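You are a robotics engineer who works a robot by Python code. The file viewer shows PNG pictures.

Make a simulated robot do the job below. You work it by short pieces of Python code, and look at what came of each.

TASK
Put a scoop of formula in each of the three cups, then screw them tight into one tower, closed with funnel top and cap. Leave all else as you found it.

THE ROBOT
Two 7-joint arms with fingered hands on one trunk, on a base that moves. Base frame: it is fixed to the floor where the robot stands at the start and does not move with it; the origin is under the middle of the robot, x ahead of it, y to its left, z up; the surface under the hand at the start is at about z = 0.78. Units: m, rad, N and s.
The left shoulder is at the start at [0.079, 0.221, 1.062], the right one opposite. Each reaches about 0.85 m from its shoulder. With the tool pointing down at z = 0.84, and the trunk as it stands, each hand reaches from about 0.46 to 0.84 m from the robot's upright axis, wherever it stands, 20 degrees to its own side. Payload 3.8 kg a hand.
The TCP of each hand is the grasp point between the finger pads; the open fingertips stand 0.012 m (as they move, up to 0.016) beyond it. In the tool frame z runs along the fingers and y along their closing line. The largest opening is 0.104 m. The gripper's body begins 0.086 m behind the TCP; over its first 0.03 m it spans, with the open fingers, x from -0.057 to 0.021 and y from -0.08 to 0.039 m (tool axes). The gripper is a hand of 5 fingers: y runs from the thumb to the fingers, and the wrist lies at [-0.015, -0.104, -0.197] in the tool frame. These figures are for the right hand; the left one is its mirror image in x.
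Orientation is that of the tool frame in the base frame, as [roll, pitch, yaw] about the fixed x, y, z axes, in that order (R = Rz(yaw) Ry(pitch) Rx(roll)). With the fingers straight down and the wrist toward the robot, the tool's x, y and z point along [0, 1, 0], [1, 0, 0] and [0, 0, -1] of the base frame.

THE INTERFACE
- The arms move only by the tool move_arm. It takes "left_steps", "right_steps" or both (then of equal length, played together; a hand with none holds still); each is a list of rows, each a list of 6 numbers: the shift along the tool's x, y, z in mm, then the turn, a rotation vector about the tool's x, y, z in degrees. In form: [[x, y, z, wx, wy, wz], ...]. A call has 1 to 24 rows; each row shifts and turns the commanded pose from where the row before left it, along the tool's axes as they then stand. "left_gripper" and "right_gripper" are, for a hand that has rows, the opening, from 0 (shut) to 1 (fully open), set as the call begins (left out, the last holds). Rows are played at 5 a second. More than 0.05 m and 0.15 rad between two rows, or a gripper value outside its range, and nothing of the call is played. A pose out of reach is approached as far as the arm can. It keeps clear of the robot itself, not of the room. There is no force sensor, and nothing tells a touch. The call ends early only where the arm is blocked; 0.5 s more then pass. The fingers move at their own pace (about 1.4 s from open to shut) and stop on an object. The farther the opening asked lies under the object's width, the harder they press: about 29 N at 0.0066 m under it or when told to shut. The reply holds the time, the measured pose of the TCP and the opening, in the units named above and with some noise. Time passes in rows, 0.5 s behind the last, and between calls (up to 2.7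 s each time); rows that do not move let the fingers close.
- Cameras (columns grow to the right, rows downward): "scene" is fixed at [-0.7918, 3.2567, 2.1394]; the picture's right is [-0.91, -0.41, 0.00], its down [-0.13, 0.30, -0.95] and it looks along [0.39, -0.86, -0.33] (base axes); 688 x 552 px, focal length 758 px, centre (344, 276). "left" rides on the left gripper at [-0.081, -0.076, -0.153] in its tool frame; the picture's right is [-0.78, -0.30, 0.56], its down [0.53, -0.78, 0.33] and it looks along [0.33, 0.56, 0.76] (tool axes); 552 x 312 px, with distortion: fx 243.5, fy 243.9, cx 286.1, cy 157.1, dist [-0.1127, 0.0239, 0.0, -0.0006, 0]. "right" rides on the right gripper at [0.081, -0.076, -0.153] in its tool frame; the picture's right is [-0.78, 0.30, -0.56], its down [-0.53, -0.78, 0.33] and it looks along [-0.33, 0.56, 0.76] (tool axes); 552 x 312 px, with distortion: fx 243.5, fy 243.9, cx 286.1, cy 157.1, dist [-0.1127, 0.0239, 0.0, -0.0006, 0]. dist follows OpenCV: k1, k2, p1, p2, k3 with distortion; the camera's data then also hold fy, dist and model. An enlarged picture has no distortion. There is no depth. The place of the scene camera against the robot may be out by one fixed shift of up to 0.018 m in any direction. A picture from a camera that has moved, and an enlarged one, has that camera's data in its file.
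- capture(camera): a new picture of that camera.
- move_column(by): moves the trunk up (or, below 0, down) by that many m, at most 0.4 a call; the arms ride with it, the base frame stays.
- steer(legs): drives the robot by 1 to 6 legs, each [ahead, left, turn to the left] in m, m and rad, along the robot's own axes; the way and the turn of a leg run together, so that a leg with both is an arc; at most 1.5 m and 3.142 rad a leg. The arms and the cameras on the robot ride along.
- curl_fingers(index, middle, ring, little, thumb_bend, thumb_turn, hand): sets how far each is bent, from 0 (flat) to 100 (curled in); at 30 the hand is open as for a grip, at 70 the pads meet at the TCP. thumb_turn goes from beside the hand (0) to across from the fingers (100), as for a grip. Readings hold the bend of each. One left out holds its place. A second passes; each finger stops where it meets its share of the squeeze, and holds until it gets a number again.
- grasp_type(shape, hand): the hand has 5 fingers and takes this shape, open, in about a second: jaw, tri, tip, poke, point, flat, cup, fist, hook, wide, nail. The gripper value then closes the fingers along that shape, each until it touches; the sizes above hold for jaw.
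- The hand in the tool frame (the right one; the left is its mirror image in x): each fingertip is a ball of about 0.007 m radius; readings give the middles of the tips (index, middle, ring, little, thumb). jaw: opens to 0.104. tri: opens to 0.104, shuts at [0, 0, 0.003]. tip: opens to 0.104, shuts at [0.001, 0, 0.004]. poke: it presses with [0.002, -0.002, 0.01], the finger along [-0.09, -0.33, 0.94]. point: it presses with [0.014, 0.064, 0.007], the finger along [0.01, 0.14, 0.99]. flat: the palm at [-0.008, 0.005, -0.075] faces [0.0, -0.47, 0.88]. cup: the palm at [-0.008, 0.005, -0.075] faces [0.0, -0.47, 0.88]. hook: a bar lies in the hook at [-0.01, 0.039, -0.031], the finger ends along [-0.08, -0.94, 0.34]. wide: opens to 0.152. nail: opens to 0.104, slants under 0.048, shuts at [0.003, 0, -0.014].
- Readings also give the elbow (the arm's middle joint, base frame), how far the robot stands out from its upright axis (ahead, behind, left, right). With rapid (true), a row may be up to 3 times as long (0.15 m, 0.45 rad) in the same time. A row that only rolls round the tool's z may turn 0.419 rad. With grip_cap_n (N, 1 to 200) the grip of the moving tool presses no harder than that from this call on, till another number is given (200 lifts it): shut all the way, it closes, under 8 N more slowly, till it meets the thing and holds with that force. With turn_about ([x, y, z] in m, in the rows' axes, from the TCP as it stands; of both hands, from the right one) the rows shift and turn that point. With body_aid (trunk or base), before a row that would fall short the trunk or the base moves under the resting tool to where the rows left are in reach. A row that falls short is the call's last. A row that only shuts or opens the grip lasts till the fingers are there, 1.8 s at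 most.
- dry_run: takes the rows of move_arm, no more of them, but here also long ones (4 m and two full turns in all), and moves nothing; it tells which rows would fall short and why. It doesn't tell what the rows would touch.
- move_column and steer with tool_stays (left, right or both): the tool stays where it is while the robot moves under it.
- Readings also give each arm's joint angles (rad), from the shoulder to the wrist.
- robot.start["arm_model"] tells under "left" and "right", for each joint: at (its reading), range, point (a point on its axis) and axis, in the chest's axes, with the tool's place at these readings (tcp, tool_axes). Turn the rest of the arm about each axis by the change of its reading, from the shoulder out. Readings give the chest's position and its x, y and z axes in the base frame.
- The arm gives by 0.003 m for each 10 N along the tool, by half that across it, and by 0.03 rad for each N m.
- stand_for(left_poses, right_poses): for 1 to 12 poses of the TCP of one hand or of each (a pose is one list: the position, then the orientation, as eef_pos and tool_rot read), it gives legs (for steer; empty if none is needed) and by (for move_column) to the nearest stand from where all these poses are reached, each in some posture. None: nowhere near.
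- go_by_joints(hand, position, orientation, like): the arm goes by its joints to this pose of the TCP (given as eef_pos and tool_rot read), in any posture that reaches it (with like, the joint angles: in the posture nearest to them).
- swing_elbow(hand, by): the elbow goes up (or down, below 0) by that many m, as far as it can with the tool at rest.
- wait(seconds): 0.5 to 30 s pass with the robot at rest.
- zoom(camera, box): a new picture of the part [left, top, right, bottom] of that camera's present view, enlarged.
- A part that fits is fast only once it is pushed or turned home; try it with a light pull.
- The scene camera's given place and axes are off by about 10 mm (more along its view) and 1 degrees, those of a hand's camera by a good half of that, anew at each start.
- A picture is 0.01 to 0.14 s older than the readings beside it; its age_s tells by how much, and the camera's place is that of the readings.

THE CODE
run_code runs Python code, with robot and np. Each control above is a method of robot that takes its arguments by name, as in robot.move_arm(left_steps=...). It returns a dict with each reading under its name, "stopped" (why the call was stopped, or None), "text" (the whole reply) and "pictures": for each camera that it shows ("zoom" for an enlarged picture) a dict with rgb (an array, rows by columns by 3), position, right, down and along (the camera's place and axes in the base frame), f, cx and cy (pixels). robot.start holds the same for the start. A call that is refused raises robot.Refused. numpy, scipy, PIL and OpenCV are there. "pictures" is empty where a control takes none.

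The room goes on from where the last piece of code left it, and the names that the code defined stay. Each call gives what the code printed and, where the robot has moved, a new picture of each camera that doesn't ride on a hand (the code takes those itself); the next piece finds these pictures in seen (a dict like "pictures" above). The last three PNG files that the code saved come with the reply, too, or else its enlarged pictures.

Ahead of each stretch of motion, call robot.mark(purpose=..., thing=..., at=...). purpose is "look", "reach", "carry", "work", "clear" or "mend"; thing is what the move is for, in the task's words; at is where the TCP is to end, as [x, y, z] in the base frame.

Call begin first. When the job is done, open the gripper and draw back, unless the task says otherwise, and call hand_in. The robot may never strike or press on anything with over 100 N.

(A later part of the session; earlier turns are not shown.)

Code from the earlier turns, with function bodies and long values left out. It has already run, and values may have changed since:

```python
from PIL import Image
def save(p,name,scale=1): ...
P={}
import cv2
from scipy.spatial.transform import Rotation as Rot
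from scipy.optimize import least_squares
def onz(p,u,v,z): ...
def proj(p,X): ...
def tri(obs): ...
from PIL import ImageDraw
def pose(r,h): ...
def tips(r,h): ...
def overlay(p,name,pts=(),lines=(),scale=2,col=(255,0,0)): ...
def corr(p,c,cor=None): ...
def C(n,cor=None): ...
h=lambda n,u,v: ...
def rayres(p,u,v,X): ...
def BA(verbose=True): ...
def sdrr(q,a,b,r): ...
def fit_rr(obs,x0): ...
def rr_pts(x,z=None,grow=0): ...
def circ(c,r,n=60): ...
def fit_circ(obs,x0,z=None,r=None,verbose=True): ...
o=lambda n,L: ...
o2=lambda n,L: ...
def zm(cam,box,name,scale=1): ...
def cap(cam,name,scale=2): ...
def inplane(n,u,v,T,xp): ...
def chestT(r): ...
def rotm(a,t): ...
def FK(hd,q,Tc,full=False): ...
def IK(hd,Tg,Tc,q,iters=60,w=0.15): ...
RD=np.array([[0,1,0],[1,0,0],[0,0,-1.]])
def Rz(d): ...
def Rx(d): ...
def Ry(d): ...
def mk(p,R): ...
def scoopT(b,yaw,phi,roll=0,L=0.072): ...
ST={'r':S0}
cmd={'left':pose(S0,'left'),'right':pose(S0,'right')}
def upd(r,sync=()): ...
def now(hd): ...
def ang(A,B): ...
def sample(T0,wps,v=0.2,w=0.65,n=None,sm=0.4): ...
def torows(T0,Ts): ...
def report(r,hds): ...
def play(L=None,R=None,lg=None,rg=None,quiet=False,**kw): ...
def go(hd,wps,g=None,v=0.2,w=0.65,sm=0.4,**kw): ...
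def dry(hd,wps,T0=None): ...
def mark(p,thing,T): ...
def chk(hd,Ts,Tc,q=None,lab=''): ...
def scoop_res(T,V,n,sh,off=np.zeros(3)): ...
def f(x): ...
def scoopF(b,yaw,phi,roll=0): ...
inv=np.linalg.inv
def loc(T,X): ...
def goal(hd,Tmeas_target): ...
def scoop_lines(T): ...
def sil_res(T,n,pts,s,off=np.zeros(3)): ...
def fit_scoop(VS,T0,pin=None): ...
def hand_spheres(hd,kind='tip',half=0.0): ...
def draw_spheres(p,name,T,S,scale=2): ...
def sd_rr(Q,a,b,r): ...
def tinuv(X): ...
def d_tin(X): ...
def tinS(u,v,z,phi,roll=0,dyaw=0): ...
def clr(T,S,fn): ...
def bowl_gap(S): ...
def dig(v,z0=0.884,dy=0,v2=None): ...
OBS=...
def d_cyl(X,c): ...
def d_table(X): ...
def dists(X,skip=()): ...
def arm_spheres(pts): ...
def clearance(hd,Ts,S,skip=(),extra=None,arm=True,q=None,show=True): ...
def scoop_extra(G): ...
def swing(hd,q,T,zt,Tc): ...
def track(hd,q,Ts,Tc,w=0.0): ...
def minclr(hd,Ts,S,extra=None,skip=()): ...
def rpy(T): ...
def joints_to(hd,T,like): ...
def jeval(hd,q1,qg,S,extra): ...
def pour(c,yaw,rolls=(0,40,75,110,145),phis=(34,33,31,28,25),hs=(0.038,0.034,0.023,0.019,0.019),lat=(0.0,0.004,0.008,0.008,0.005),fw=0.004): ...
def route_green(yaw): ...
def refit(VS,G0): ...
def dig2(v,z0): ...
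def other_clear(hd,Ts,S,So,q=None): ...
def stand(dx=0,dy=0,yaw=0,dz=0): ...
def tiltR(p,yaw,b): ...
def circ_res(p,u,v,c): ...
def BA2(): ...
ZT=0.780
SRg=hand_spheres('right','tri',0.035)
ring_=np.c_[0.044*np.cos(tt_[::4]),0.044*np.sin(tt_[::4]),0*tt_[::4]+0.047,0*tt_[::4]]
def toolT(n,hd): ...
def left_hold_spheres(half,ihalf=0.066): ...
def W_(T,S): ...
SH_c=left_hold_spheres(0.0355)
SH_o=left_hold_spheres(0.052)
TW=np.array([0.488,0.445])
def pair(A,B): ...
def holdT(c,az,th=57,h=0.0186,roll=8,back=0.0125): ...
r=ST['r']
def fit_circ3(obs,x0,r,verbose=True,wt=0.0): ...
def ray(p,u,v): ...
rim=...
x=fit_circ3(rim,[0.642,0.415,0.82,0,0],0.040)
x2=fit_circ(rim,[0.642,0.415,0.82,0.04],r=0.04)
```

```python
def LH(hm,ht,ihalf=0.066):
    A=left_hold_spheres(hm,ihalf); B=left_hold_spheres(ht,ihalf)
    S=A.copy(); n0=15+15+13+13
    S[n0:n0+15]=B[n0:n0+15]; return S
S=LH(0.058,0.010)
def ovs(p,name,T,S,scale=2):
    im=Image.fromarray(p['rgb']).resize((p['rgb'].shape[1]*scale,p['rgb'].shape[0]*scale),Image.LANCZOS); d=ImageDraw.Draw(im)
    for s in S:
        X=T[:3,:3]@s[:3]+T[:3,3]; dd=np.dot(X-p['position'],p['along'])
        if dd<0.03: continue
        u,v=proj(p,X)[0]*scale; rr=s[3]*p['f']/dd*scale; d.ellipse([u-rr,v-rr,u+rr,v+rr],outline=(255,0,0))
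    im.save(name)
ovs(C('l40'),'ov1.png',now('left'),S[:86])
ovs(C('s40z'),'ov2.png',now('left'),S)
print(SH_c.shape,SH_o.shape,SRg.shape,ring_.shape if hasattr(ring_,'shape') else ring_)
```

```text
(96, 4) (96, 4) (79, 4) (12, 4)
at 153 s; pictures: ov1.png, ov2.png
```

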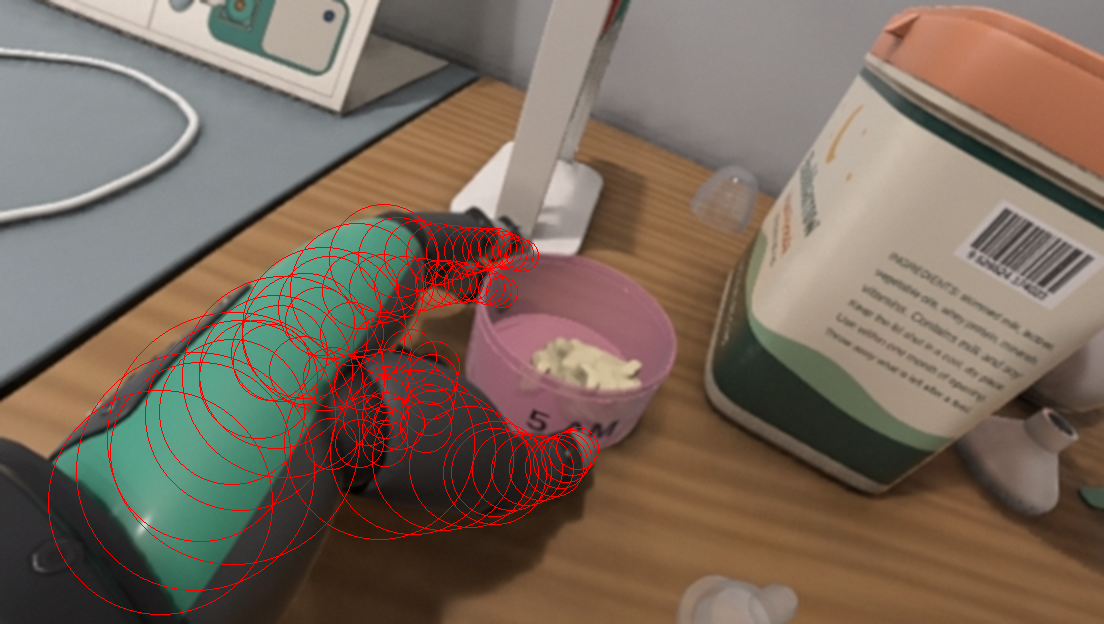

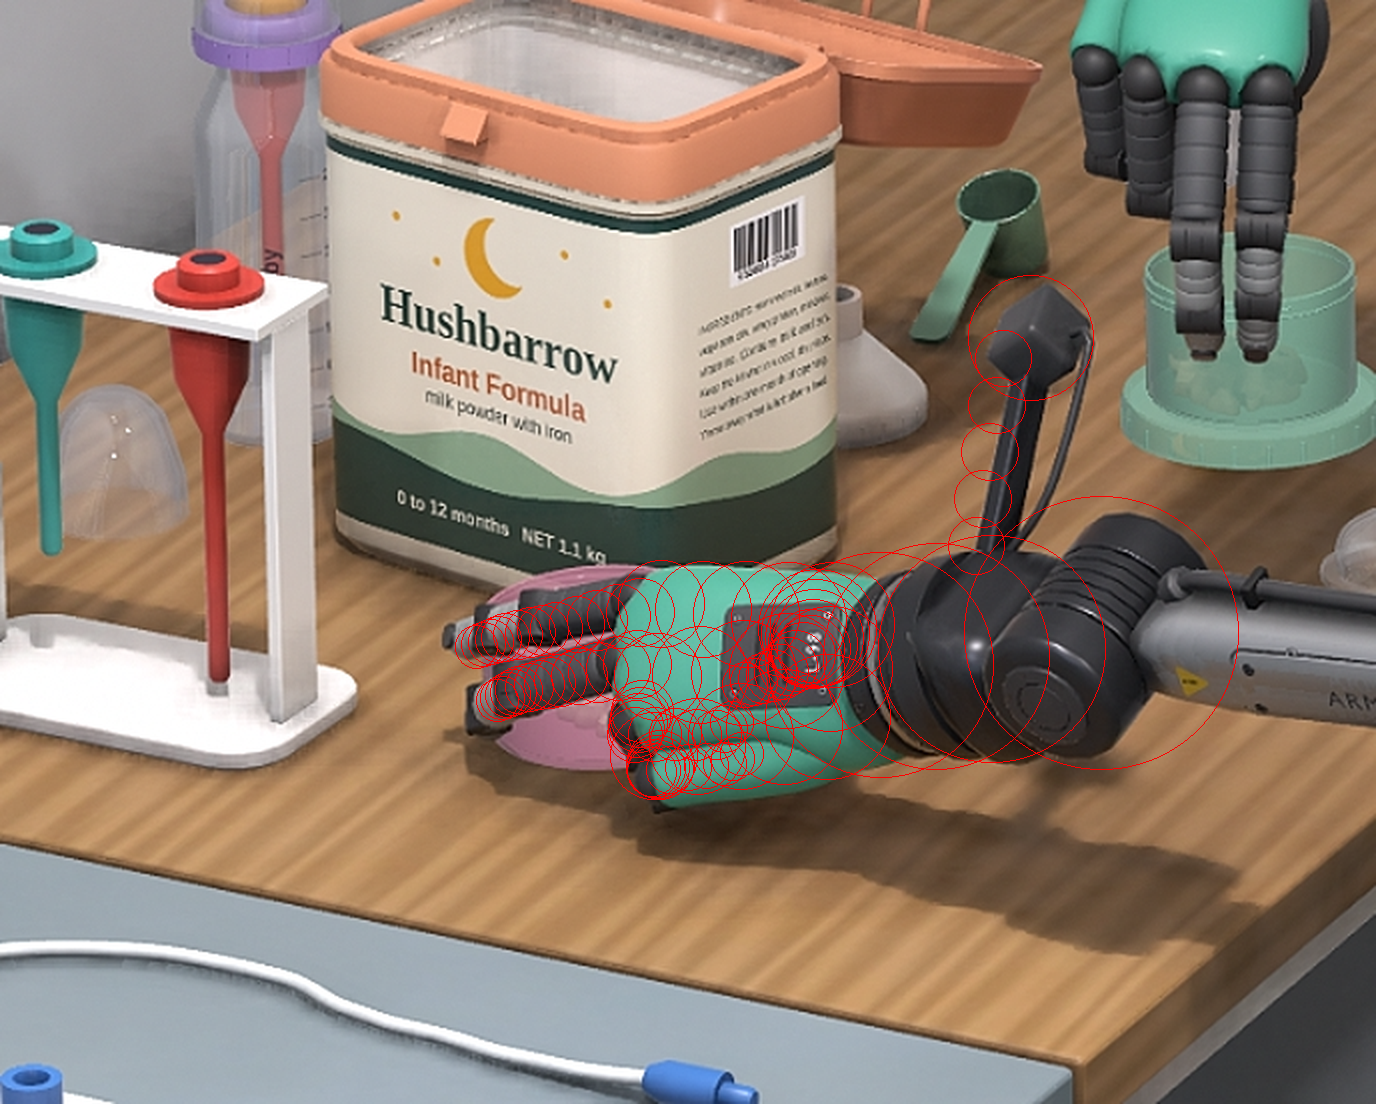

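```python
def cyl_d(X,c,r,z0,z1):
    dr=np.linalg.norm(X[:,:2]-c[:2],axis=1)-r; dz=np.maximum(z0-X[:,2],X[:,2]-z1)
    return np.where((dr>0)&(dz>0),np.hypot(dr,dz),np.maximum(dr,dz))-X[:,3]
def holdT2(c,az,dl,th=57,roll=8,hh=0.0125):
    R=Rz(az+90)@RD@Ry(-th)@Rz(roll)
    pc=np.array([0.010,dl,0.006])     # point on the tips' line at the cup's axis
    return mk(np.array([c[0],c[1],ZT+hh])-R@pc,R)
def LH2(dl,ih=0.066):
    S=LH(dl+0.0425-0.007,0.045-dl-0.007,ih)
    S[:15,0]+=np.repeat([0.004,0.003,0.001],5); S[56:71,0]+=np.repeat([0.004,0.003,0.001],5)
    return S
zr=ZT+0.028+0.049
for az in (-75,):
  for dl in (-0.005,0,0.008,0.016,0.024):
    T=holdT2(TW,az,dl); X=W_(T,LH2(dl))
    d=cyl_d(X,np.array(TW),0.044,ZT+0.028,ZT+0.06)
    print(az,dl,'skirt mid %.1f idx %.1f thumb %.1f rest %.1f'%(d[:15].min()*1e3,d[15:30].min()*1e3,d[56:71].min()*1e3,np.r_[d[30:56],d[71:]].min()*1e3),'table %.1f (%d)'%((X[:,2]-X[:,3]-ZT).min()*1e3,(X[:,2]-X[:,3]).argmin()),
      [pair(W_(mk([TW[0],TW[1],zr],Rz(y)@RD),hand_spheres('right','tri',0.040)),X) for y in (145,110,75,40,5)])
print(TW)
```

```text
-75 -0.005 skirt mid -2.4 idx 5.4 thumb -5.9 rest -3.9 table 6.4 (56) ['0(12,68)', '1(13,72)', '-3(12,28)', '-1(0,27)', '13(0,23)']
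-75 0 skirt mid -3.6 idx 1.6 thumb -4.2 rest -4.1 table 6.4 (56) ['2(12,68)', '0(13,71)', '-5(12,27)', '-2(0,26)', '12(0,22)']
-75 0.008 skirt mid -5.3 idx -3.9 thumb -1.4 rest -3.5 table 6.4 (56) ['6(12,68)', '-4(13,71)', '-7(0,28)', '-1(0,26)', '12(0,21)']
-75 0.016 skirt mid -7.4 idx -9.7 thumb 0.7 rest -2.5 table 6.4 (56) ['10(13,72)', '-6(12,29)', '-9(0,28)', '3(0,24)', '13(0,21)']
-75 0.024 skirt mid -9.5 idx -15.4 thumb 2.5 rest -2.1 table 6.1 (47) ['8(12,71)', '-9(12,28)', '-5(0,27)', '7(0,24)', '16(0,19)']
[0.488 0.445]
at 153 s; pictures: none, as the robot has not moved
```

```python
def holdT2(c,az,dl,back=0.012,th=57,roll=8,hh=0.0125):
    R=Rz(az+90)@RD@Ry(-th)@Rz(roll)
    pc=np.array([0.010,dl,0.006]); f=np.array([np.cos(np.radians(az)),np.sin(np.radians(az)),0])
    return mk(np.array([c[0],c[1],ZT+hh])-back*f-R@pc,R)
def LH2(dl,ih=0.066):
    S=LH(dl+0.0405-0.007,0.043-dl-0.007,ih)
    S[:15,0]+=np.repeat([0.004,0.003,0.001],5); S[56:71,0]+=np.repeat([0.004,0.003,0.001],5)
    return S
for back in (0.009,0.012,0.014):
  for dl in (-0.005,0,0.005,0.012,0.024):
    T=holdT2(TW,-75,dl,back); X=W_(T,LH2(dl,0.075))
    d=cyl_d(X,np.array(TW),0.044,ZT+0.028,ZT+0.06)
    print(back,dl,'skirt mid %.1f idx %.1f thumb %.1f rest %.1f'%(d[:15].min()*1e3,d[15:30].min()*1e3,d[56:71].min()*1e3,np.r_[d[30:56],d[71:]].min()*1e3),'table %.1f (%d)'%((X[:,2]-X[:,3]-ZT).min()*1e3,(X[:,2]-X[:,3]).argmin()),
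      [pair(W_(mk([TW[0],TW[1],zr],Rz(y)@RD),hand_spheres('right','tri',0.040)),X) for y in (145,110,75,40,5)])
```

```text
0.009 -0.005 skirt mid 0.1 idx 12.8 thumb -2.8 rest 3.6 table 6.6 (56) ['6(12,67)', '8(0,68)', '3(12,27)', '5(0,26)', '21(0,22)']
0.009 0 skirt mid -0.9 idx 9.4 thumb -1.2 rest 2.4 table 6.6 (56) ['8(12,68)', '6(13,71)', '1(12,27)', '3(0,26)', '19(0,22)']
0.009 0.005 skirt mid -1.9 idx 6.2 thumb -0.1 rest 1.5 table 6.6 (56) ['10(12,68)', '5(13,71)', '0(12,26)', '3(0,26)', '18(0,21)']
0.009 0.012 skirt mid -3.2 idx 1.4 thumb 1.5 rest 0.6 table 6.6 (56) ['14(12,68)', '2(12,28)', '-1(0,28)', '3(0,24)', '17(0,21)']
0.009 0.024 skirt mid -5.2 idx -6.3 thumb 3.2 rest 1.0 table 6.1 (47) ['15(12,71)', '-2(12,28)', '-3(0,27)', '6(0,23)', '18(0,18)']
0.012 -0.005 skirt mid 1.1 idx 14.8 thumb -1.0 rest 6.3 table 6.6 (56) ['8(12,67)', '10(0,68)', '5(12,27)', '7(0,26)', '23(0,22)']
0.012 0 skirt mid 0.5 idx 11.5 thumb 0.0 rest 5.0 table 6.6 (56) ['10(12,67)', '9(13,71)', '3(12,27)', '6(0,26)', '21(0,21)']
0.012 0.005 skirt mid -0.2 idx 8.3 thumb 1.2 rest 3.9 table 6.6 (56) ['13(12,67)', '7(13,71)', '2(12,26)', '5(0,24)', '20(0,21)']
0.012 0.012 skirt mid -1.5 idx 3.5 thumb 2.5 rest 2.9 table 6.6 (56) ['16(12,67)', '4(12,28)', '0(0,27)', '4(0,24)', '19(0,19)']
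0.012 0.024 skirt mid -3.4 idx -4.1 thumb 4.1 rest 3.1 table 6.1 (47) ['18(13,71)', '0(12,27)', '-1(0,27)', '7(0,23)', '19(0,18)']
0.014 -0.005 skirt mid 1.9 idx 16.2 thumb -0.1 rest 8.1 table 6.6 (56) ['9(12,67)', '11(0,68)', '7(12,27)', '9(0,26)', '24(0,22)']
0.014 0 skirt mid 1.3 idx 13.0 thumb 1.0 rest 6.9 table 6.6 (56) ['11(12,67)', '11(13,71)', '5(12,26)', '8(0,24)', '23(0,21)']
0.014 0.005 skirt mid 0.6 idx 9.6 thumb 2.1 rest 5.6 table 6.6 (56) ['14(12,67)', '9(13,71)', '3(12,26)', '6(0,24)', '21(0,21)']
0.014 0.012 skirt mid -0.3 idx 5.0 thumb 3.1 rest 4.6 table 6.6 (56) ['17(12,67)', '5(12,28)', '1(0,27)', '6(0,24)', '20(0,19)']
0.014 0.024 skirt mid -2.1 idx -2.8 thumb 4.8 rest 4.8 table 6.1 (47) ['20(13,71)', '0(12,27)', '0(0,27)', '8(0,22)', '20(0,18)']
at 153 s; pictures: none, as the robot has not moved
```

```python
mark('mend','pink cup',now('left'))
r=upd(robot.curl_fingers(index=10,middle=23,thumb_bend=37,hand='left'))
print(r['left_bend'],np.round(r['left_fingertips'],4),np.round(tips(r,'left'),4),now('left')[:3,3])
zm('left',[215,110,355,240],'l42',2)
```

```text
[10.0, 23.0, 100.0, 100.0, 36.0, 98.0] [[-0.0091  0.0826 -0.0113]
 [ 0.0119  0.071   0.0025]
 [ 0.0253 -0.0101 -0.0617]
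 [ 0.0364 -0.0079 -0.0673]
 [ 0.0004 -0.0523  0.0026]] [[0.6825 0.4568 0.8234]
 [0.6752 0.4523 0.7971]
 [0.5724 0.4623 0.8113]
 [0.5694 0.473  0.8053]
 [0.5722 0.3837 0.7923]] [0.6157 0.4118 0.8001]
at 154 s; pictures: scene, l42.png
```

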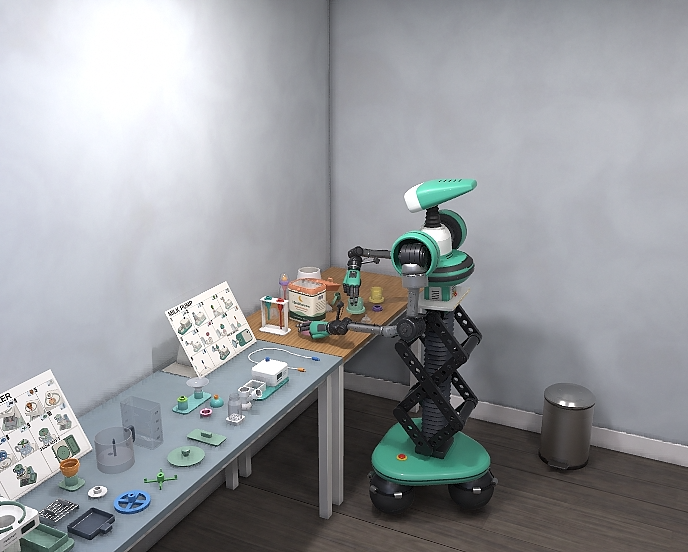

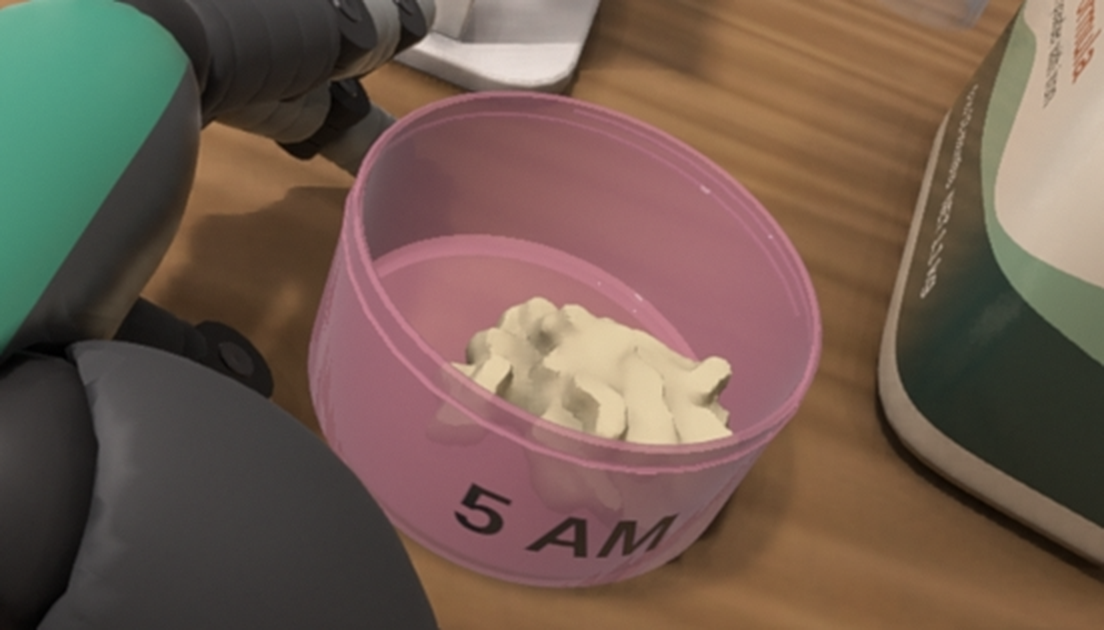

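```python
rim=o2('l42',[(500,91),(580,101),(660,134),(740,190),(797,260),(820,330),(806,385),(440,101),(390,128),(358,172),(348,215)])+o2('l42',[(364,272),(412,346),(480,399),(570,438),(660,452),(745,438)])
x=fit_circ3(rim,[0.642,0.415,0.82,0,0],0.040)
x2=fit_circ(rim,[0.642,0.415,0.82,0.04],z=0.82)
bot=[h('l42',u,v)+(-0.040,0.0385) for u,v in [(310,380),(330,445),(420,541),(500,577),(580,587),(660,567)]]
x3=fit_circ3(rim+bot,[0.642,0.415,0.82,0,0],0.040)
overlay(C('l42'),'ov.png',[],[circ([x2[0],x2[1],x2[2]],0.04),circ([x2[0],x2[1],x2[2]-0.04],0.04),circ([x2[0],x2[1],x2[2]-0.038],0.038)],2)
PK=x2[:2].copy()
T=holdT2(PK,-55,0.002,0.013,hh=0.0105); print(T[:3,3],now('left')[:3,3],cmd['left'][:3,3])
```

```text
[0.6429 0.4116 0.8207] tilt deg [ 0.3 -0.3] [ 0.3  0.4 -0.3 -0.4  0.   0.5  0.  -0.1 -0.3 -0.3  0.2 -0.1  0.4  0.2 -0.1 -0.3 -0.1  0.  -0. ]
[0.6439 0.4116 0.82   0.0404] [ 0.5  0.6 -0.2 -0.4 -0.2  0.3 -0.   0.  -0.3 -0.4  0.  -0.3  0.3  0.3  0.  -0.1 -0. ]
[0.6437 0.4115 0.8202] tilt deg [ 0.1 -0.6] [ 0.4  0.3 -0.6 -0.6 -0.1  0.5  0.2  0.1 -0.  -0.   0.4  0.   0.4  0.2 -0.1 -0.2  0.1  0.4 -0.5 -1.  -0.7  0.1  1.3  0.  -0. ]
[0.6338 0.4201 0.8018] [0.6157 0.4118 0.8001] [0.6151 0.4118 0.7986]
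at 154 s; pictures: ov.png
```

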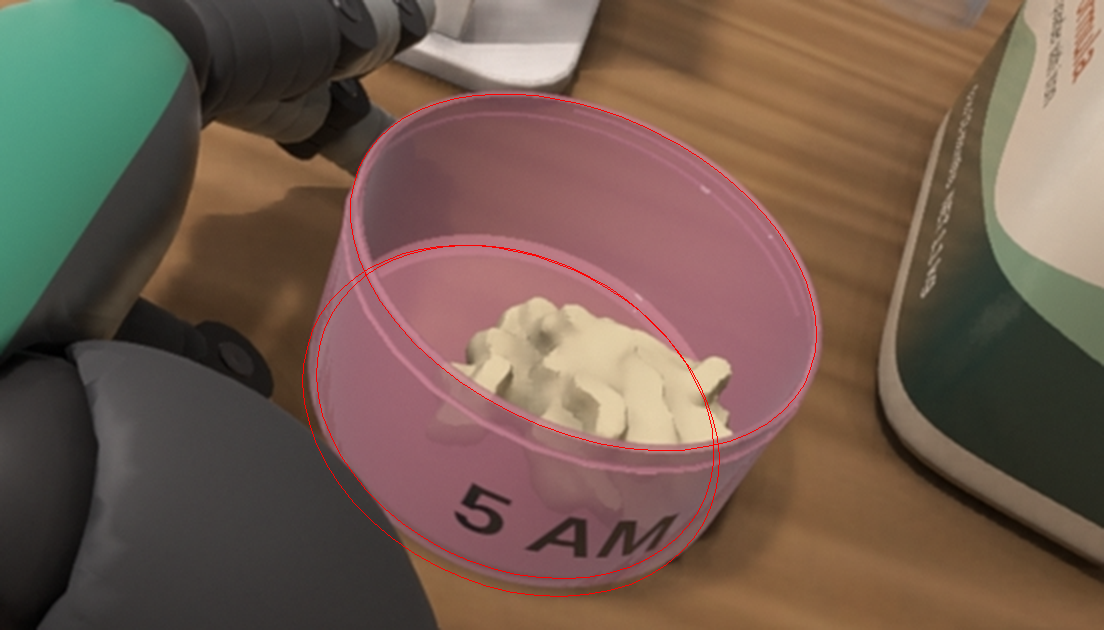

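```python
PK=np.array([0.6436,0.4116])
T=holdT2(PK,-55,0.002,0.0125); T[2,3]=0.8001
G=goal('left',T); mark('mend','pink cup',T)
go('left',[G],v=0.05)
r=upd(robot.curl_fingers(middle=70,thumb_bend=51,thumb_turn=100,hand='left'))
print(r['left_bend'],np.round(r['left_fingertips'],4),np.round(tips(r,'left'),4),now('left')[:3,3])
zm('left',[225,130,365,260],'l43',2)
```

```text
left t 155.5 pos [0.6329 0.4211 0.7989] err mm [-0.3  1.4  0.3] rot err [-0.4 -0.1  0.2] w 0.1206 q [-0.01  0.14 -0.17  1.54  0.48 -0.27  0.74] elb [0.13 0.56 0.95]
[10.0, 43.0, 100.0, 100.0, 34.0, 98.0] [[-0.0095  0.0838 -0.0114]
 [ 0.0139  0.0406  0.0074]
 [ 0.0253 -0.0101 -0.0617]
 [ 0.0364 -0.0079 -0.0673]
 [ 0.0001 -0.0431  0.0044]] [[0.7008 0.4654 0.8245]
 [0.6685 0.4427 0.7897]
 [0.5896 0.4703 0.8118]
 [0.5866 0.481  0.8058]
 [0.5983 0.395  0.793 ]] [0.633  0.4199 0.8005]
at 157 s; pictures: scene, l43.png
```

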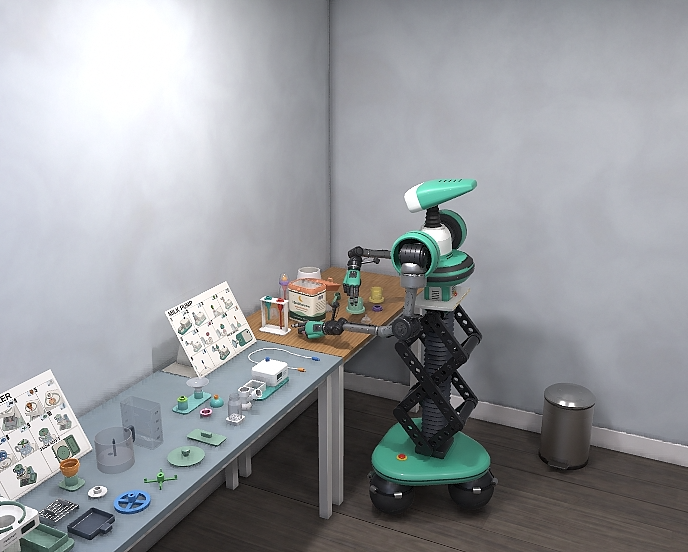

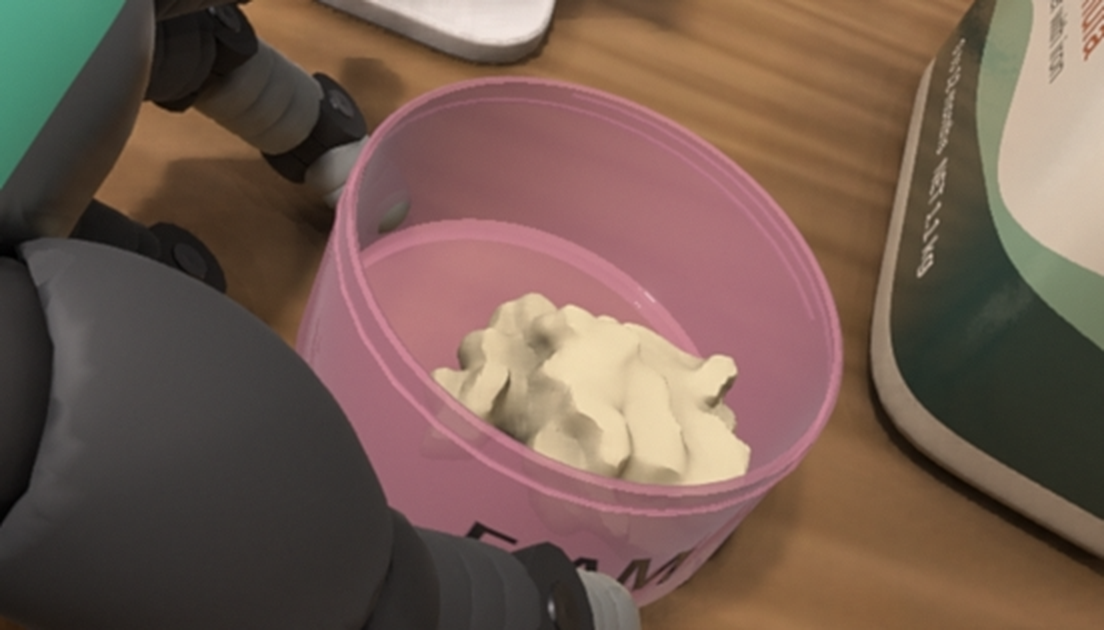

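```python
rim=o2('l43',[(500,76),(580,85),(660,115),(740,175),(810,265),(842,360),(826,420),(440,87),(390,115),(355,165),(345,215)])+o2('l43',[(364,295),(412,372),(480,428),(570,471),(660,489),(750,482)])
x=fit_circ3(rim,[0.642,0.415,0.82,0,0],0.040)
x2=fit_circ(rim,[0.642,0.415,0.82,0.04],z=0.82)
overlay(C('l43'),'ov.png',[],[circ([x2[0],x2[1],x2[2]],0.04),circ([x2[0],x2[1],x2[2]-0.04],0.04),circ([x2[0],x2[1],x2[2]-0.038],0.038)],2)
tp=tips(ST['r'],'left'); m=(tp[1]+tp[4])/2; print(m,(x2[:2]-m[:2])@np.array([np.cos(np.radians(-55)),np.sin(np.radians(-55))]),np.linalg.norm(tp[[1,4],:2]-x2[:2],axis=1))
print(P['l43']['position'],P['l42']['position'])
cap('left','l44')
zm('scene',[285,305,345,350],'s44z',2)
```

```text
[0.6418 0.4091 0.8201] tilt deg [0.9 0. ] [ 0.1  0.3  0.5 -0.6 -0.7  0.7  0.4 -0.2 -0.2 -0.2  0.   0.1  0.6  0.1 -0.4 -0.6  0.1  0.   0. ]
[0.642  0.4092 0.82   0.04  ] [ 0.3  0.4  0.3 -1.1 -1.2  0.6  0.5  0.1 -0.1 -0.3 -0.2 -0.2  0.4  0.1 -0.3 -0.3  0.4]
[0.6334 0.4189 0.7913] 0.012877712456648935 [0.0427 0.0459]
[0.5097 0.4453 0.9414] [0.4927 0.4356 0.9422]
at 157 s; pictures: ov.png, l44.png, s44z.png
```

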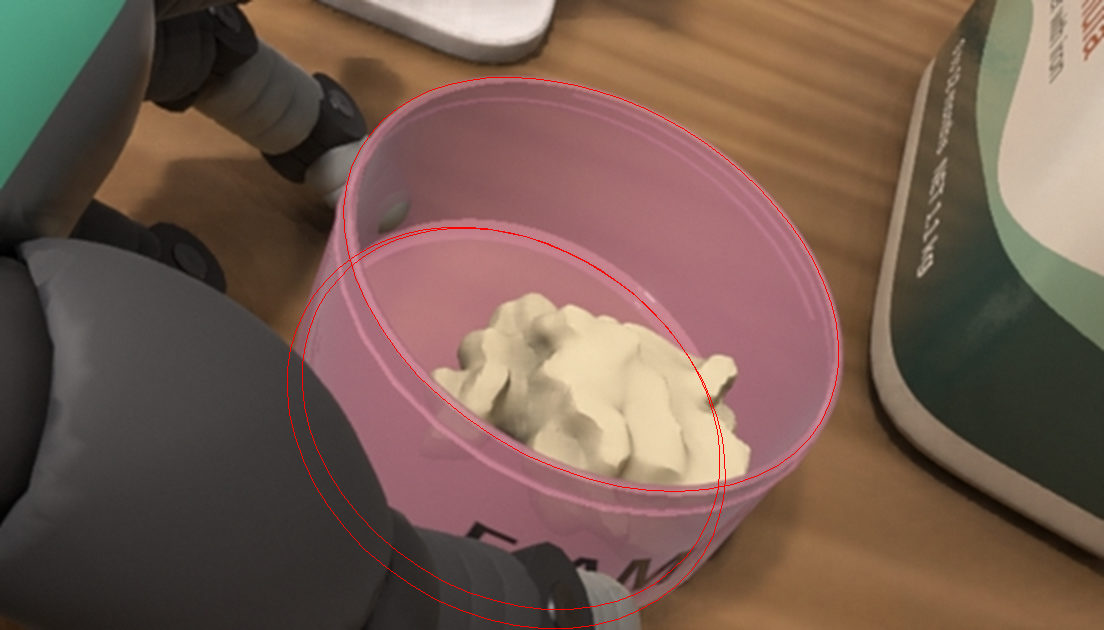

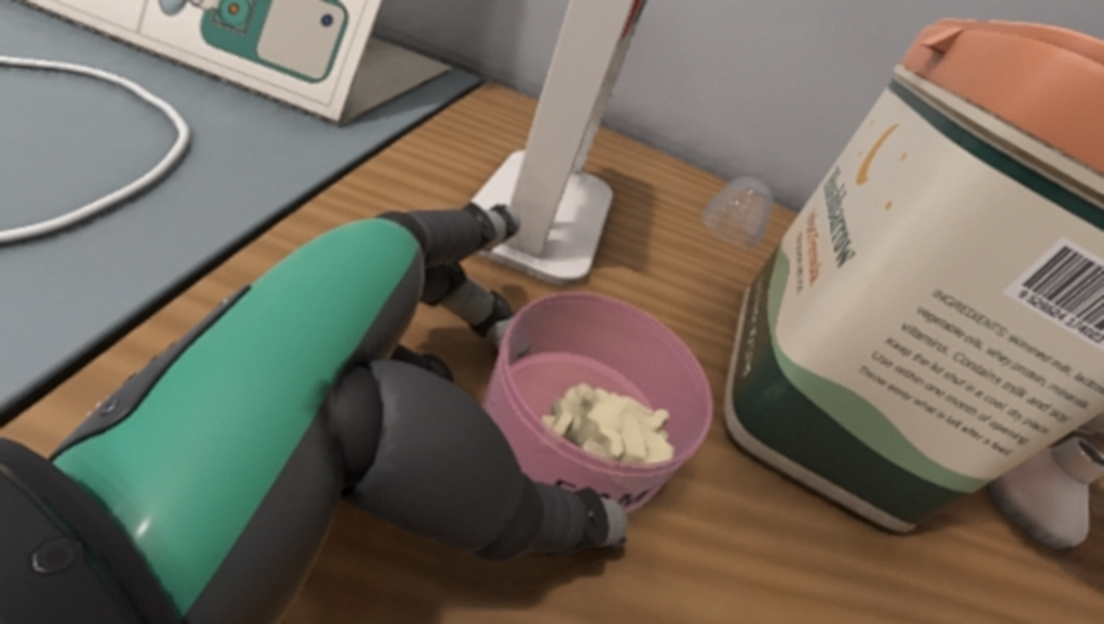

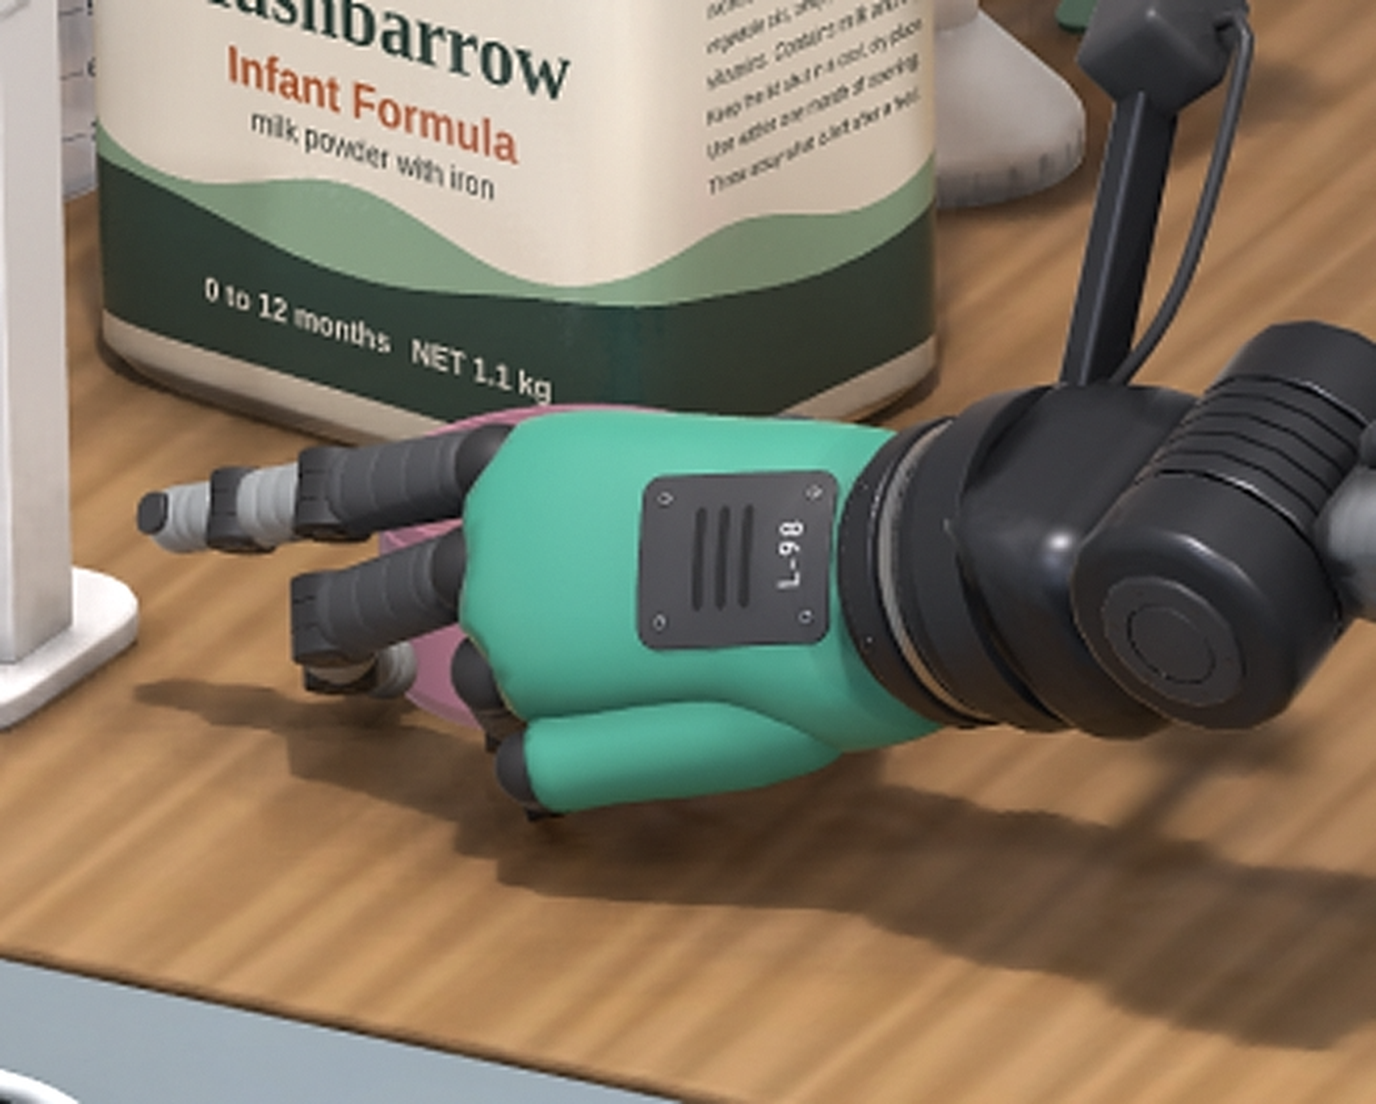

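```python
Tl=now('left'); PKl=inv(Tl)@mk([x2[0],x2[1],ZT],np.eye(3))   # pink base frame in the tool
def left_for(c,daz,dz=0): return mk([c[0],c[1],ZT+dz],Rz(daz))@inv(PKl)
L1=left_for(x2[:2],0,0.008); L2=left_for(TW,-20,0.008); L3=left_for(TW,-20,0.0)
SLh=LH2(0.0,0.077)
Ls=sample(cmd['left'],[(goal('left',L1),0.04),(goal('left',L2),0.12),(goal('left',L3),0.03)])
gl=np.array([-0.001,-0.001,0.049])
def right_for(c,yaw,zb,off=gl): 
    R=Rz(yaw)@RD; return mk(np.array([c[0],c[1],zb])-R@off,R)
R1=right_for(TW,145,ZT+0.040+0.022)
Rs=sample(cmd['right'],[(goal('right',R1),0.12,0.5)])
print(len(Ls),len(Rs))
Rs=[cmd['right']]*6+Rs
N=max(len(Ls),len(Rs)); Ls2=Ls+[Ls[-1]]*(N-len(Ls)); Rs2=Rs+[Rs[-1]]*(N-len(Rs))
SG=np.array([[0.036*np.cos(a),0.036*np.sin(a),0.042,0.009] for a in np.linspace(0,2*np.pi,16,endpoint=False)])
SRc=np.r_[hand_spheres('right','tri',0.031),SG]
print([pair(W_(b,SRc),W_(a,SLh)) for a,b in zip(Ls2,Rs2)])
Tc=chestT(ST['r'])
print(track('left',np.array(ST['r']['left_joint angles']),Ls,Tc)[[0,-1]])
Q=track('right',np.array(ST['r']['right_joint angles']),Rs+[right_for(TW,y,ZT+0.038) for y in np.arange(145,-11,-5)],Tc); print(Q[::4].round(2))
print(list(OBS.keys()) if hasattr(OBS,'keys') else OBS)
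clearance('left',Ls,SLh,skip=('pink','table'))
clearance('right',Rs[5:],SRc,skip=('pink','green'))
print(robot.start['arm_model']['right'] if False else '')
```

```text
11 10
['103(18,95)', '106(19,95)', '113(19,95)', '126(19,95)', '125(85,56)', '126(84,56)', '125(84,56)', '120(84,56)', '108(83,56)', '94(84,56)', '79(84,56)', '63(84,61)', '48(84,66)', '32(84,66)', '20(86,27)', '15(87,26)']
[[-0.011   0.1439 -0.1697  1.5443  0.4724 -0.2779  0.7326  0.9507  0.    ]
 [-0.1061  1.0017 -0.6824  1.8092  0.9596  0.1585  0.8415  1.0672  0.    ]]
[[ 0.79  0.61 -0.95  1.81  1.45 -1.36 -0.92  1.07  0.  ]
 [ 0.79  0.61 -0.95  1.81  1.45 -1.36 -0.92  1.07  0.  ]
 [ 0.86  0.45 -1.01  1.66  1.46 -1.43 -1.04  1.06  0.  ]
 [ 1.    0.08 -1.13  1.23  1.49 -1.54 -1.37  1.08  0.  ]
 [ 1.06 -0.15 -1.18  0.85  1.5  -1.56 -1.64  1.1   0.  ]
 [ 0.97 -0.   -1.16  1.12  1.43 -1.38 -1.26  1.07  0.  ]
 [ 0.9   0.11 -1.15  1.35  1.28 -1.21 -0.86  1.06  0.  ]
 [ 0.84  0.18 -1.17  1.52  1.03 -1.1  -0.41  1.04  0.  ]
 [ 0.77  0.2  -1.17  1.64  0.7  -1.1   0.06  1.03  0.  ]
 [ 0.69  0.16 -1.16  1.71  0.38 -1.21  0.47  1.01  0.  ]
 [ 0.62  0.07 -1.16  1.7   0.11 -1.39  0.8   1.    0.  ]
 [ 0.58 -0.04 -1.16  1.63 -0.1  -1.57  1.08  1.    0.  ]]
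['pink', 'yellow', 'yellow_sk', 'cap', 'gteat', 'cteat', 'oteat', 'ring', 'bottle', 'warmer', 'bottle2', 'funnel', 'rack1', 'rack2', 'rack3']
5:rack1/h15 11:rack1/h15 25:rack1/h15 46:rack1/h15 67:rack1/h15 85:gteat/h56 104:gteat/h0 110:gteat/h0 112:gteat/h15 112:gteat/h15 112:gteat/h15 | margin 0.55 err 0.000
49:cteat/h92 51:cteat/h92 55:gteat/h87 48:gteat/h88 44:gteat/h88 43:gteat/h89 45:gteat/h90 53:gteat/h91 62:table/h81 60:table/h81 59:table/h81 | margin 0.28 err 0.000
at 157 s; pictures: none, as the robot has not moved
```

```python
mark('carry','pink cup and green cup',L3)
play(L=Ls,R=Rs)
print(ST['r']['left_bend'],np.round(ST['r']['left_fingertips'],4)[[1,4]],np.round(tips(ST['r'],'left'),4)[[1,4]])
zm('left',[200,70,380,260],'l45',2)
zm('right',[160,150,340,300],'r45',2)
zm('scene',[300,290,375,355],'s45',2)
```

```text
left t 160.7 pos [0.4835 0.4595 0.8006] err mm [0.2 1.6 2. ] rot err [-0.2  0.4  0. ] w 0.1131 q [-0.11  1.   -0.67  1.81  0.94  0.15  0.87] elb [0.11 0.76 1.07]
right t 160.7 pos [0.4852 0.447  0.8915] err mm [0.1 1.4 0.5] rot err [0.1 0.  0.1] w 0.0613 q [ 1.13 -0.11 -1.26  0.93  1.6  -1.54 -1.58] elb [0.37 0.14 1.11]
[9.0, 47.0, 100.0, 100.0, 34.0, 100.0] [[ 0.0139  0.0365  0.0061]
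 [ 0.0042 -0.0407  0.0054]] [[0.5203 0.4689 0.7897]
 [0.4448 0.4501 0.7897]]
at 161 s; pictures: scene, l45.png, r45.png, s45.png
```

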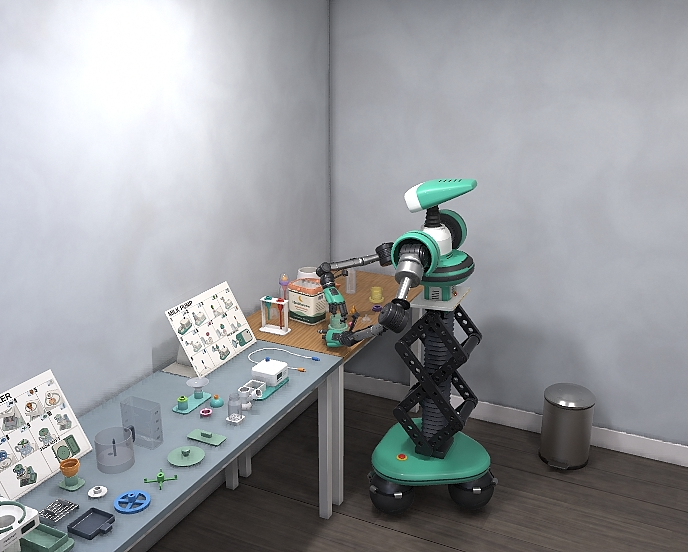

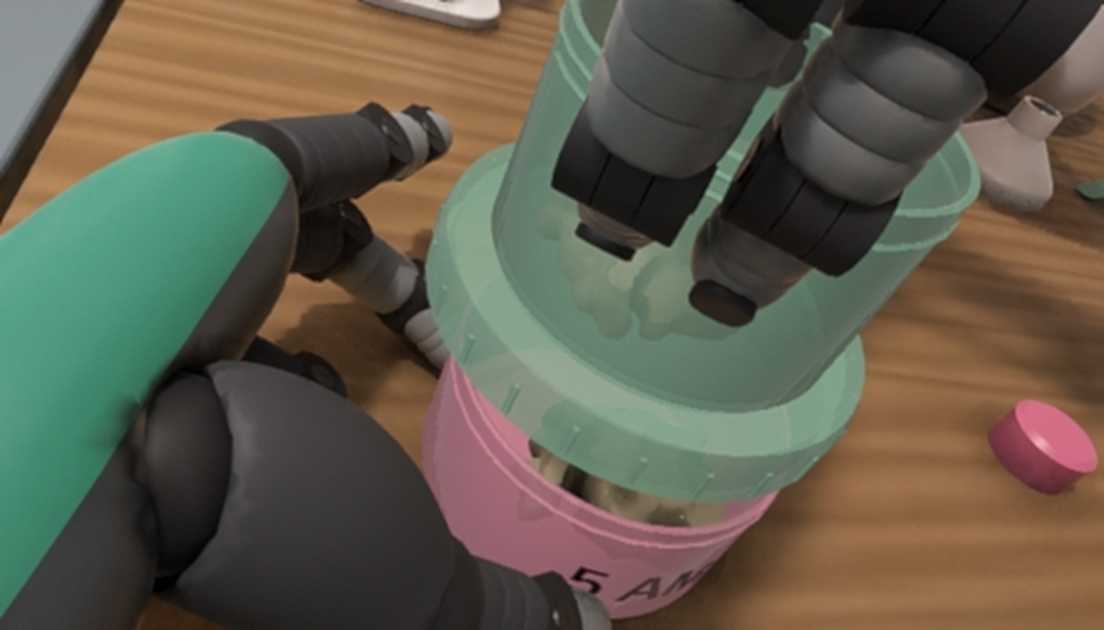

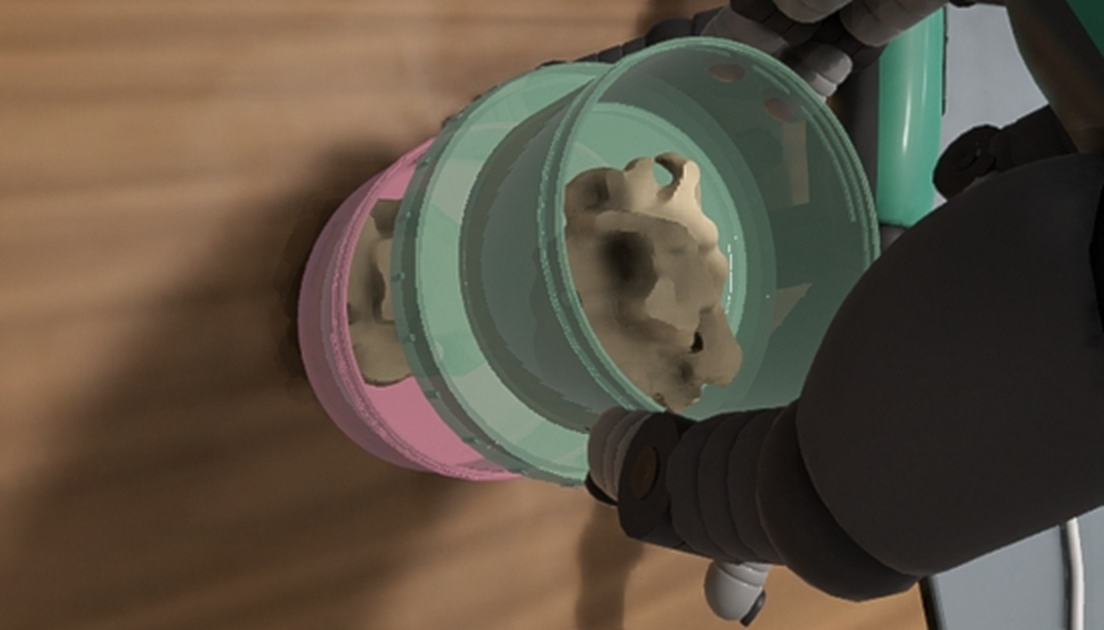

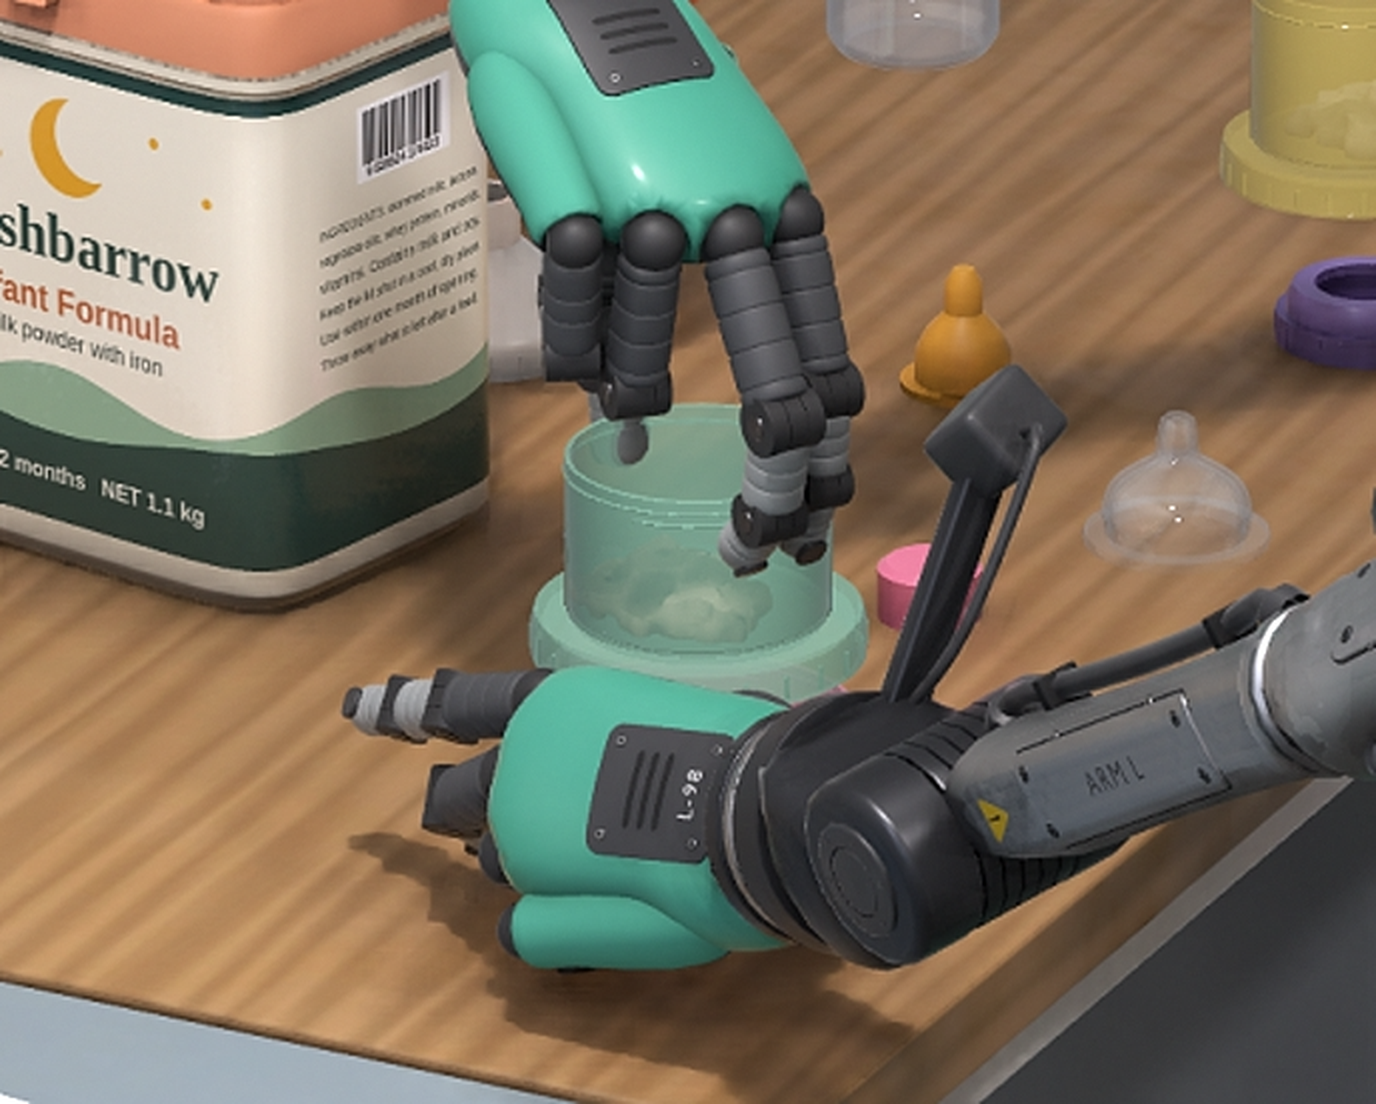

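```python
zm('left',[240,150,350,260],'l46',2)
zm('right',[180,165,300,280],'r46',2)
r=ST['r']; tp=tips(r,'left'); print(tp[[1,4]])
overlay(C('l46'),'ov1.png',[],[circ([TW[0],TW[1],0.82],0.04),circ([TW[0],TW[1],0.78],0.0388),circ([TW[0],TW[1],0.842],0.044)],2)
overlay(C('r46'),'ov2.png',[],[circ([TW[0],TW[1],0.82],0.04),circ([TW[0],TW[1],0.78],0.0388),circ([TW[0],TW[1],0.842],0.044)],2)
```

```text
[[0.5203 0.4689 0.7897]
 [0.4448 0.4501 0.7897]]
at 161 s; pictures: r46.png, ov1.png, ov2.png
```

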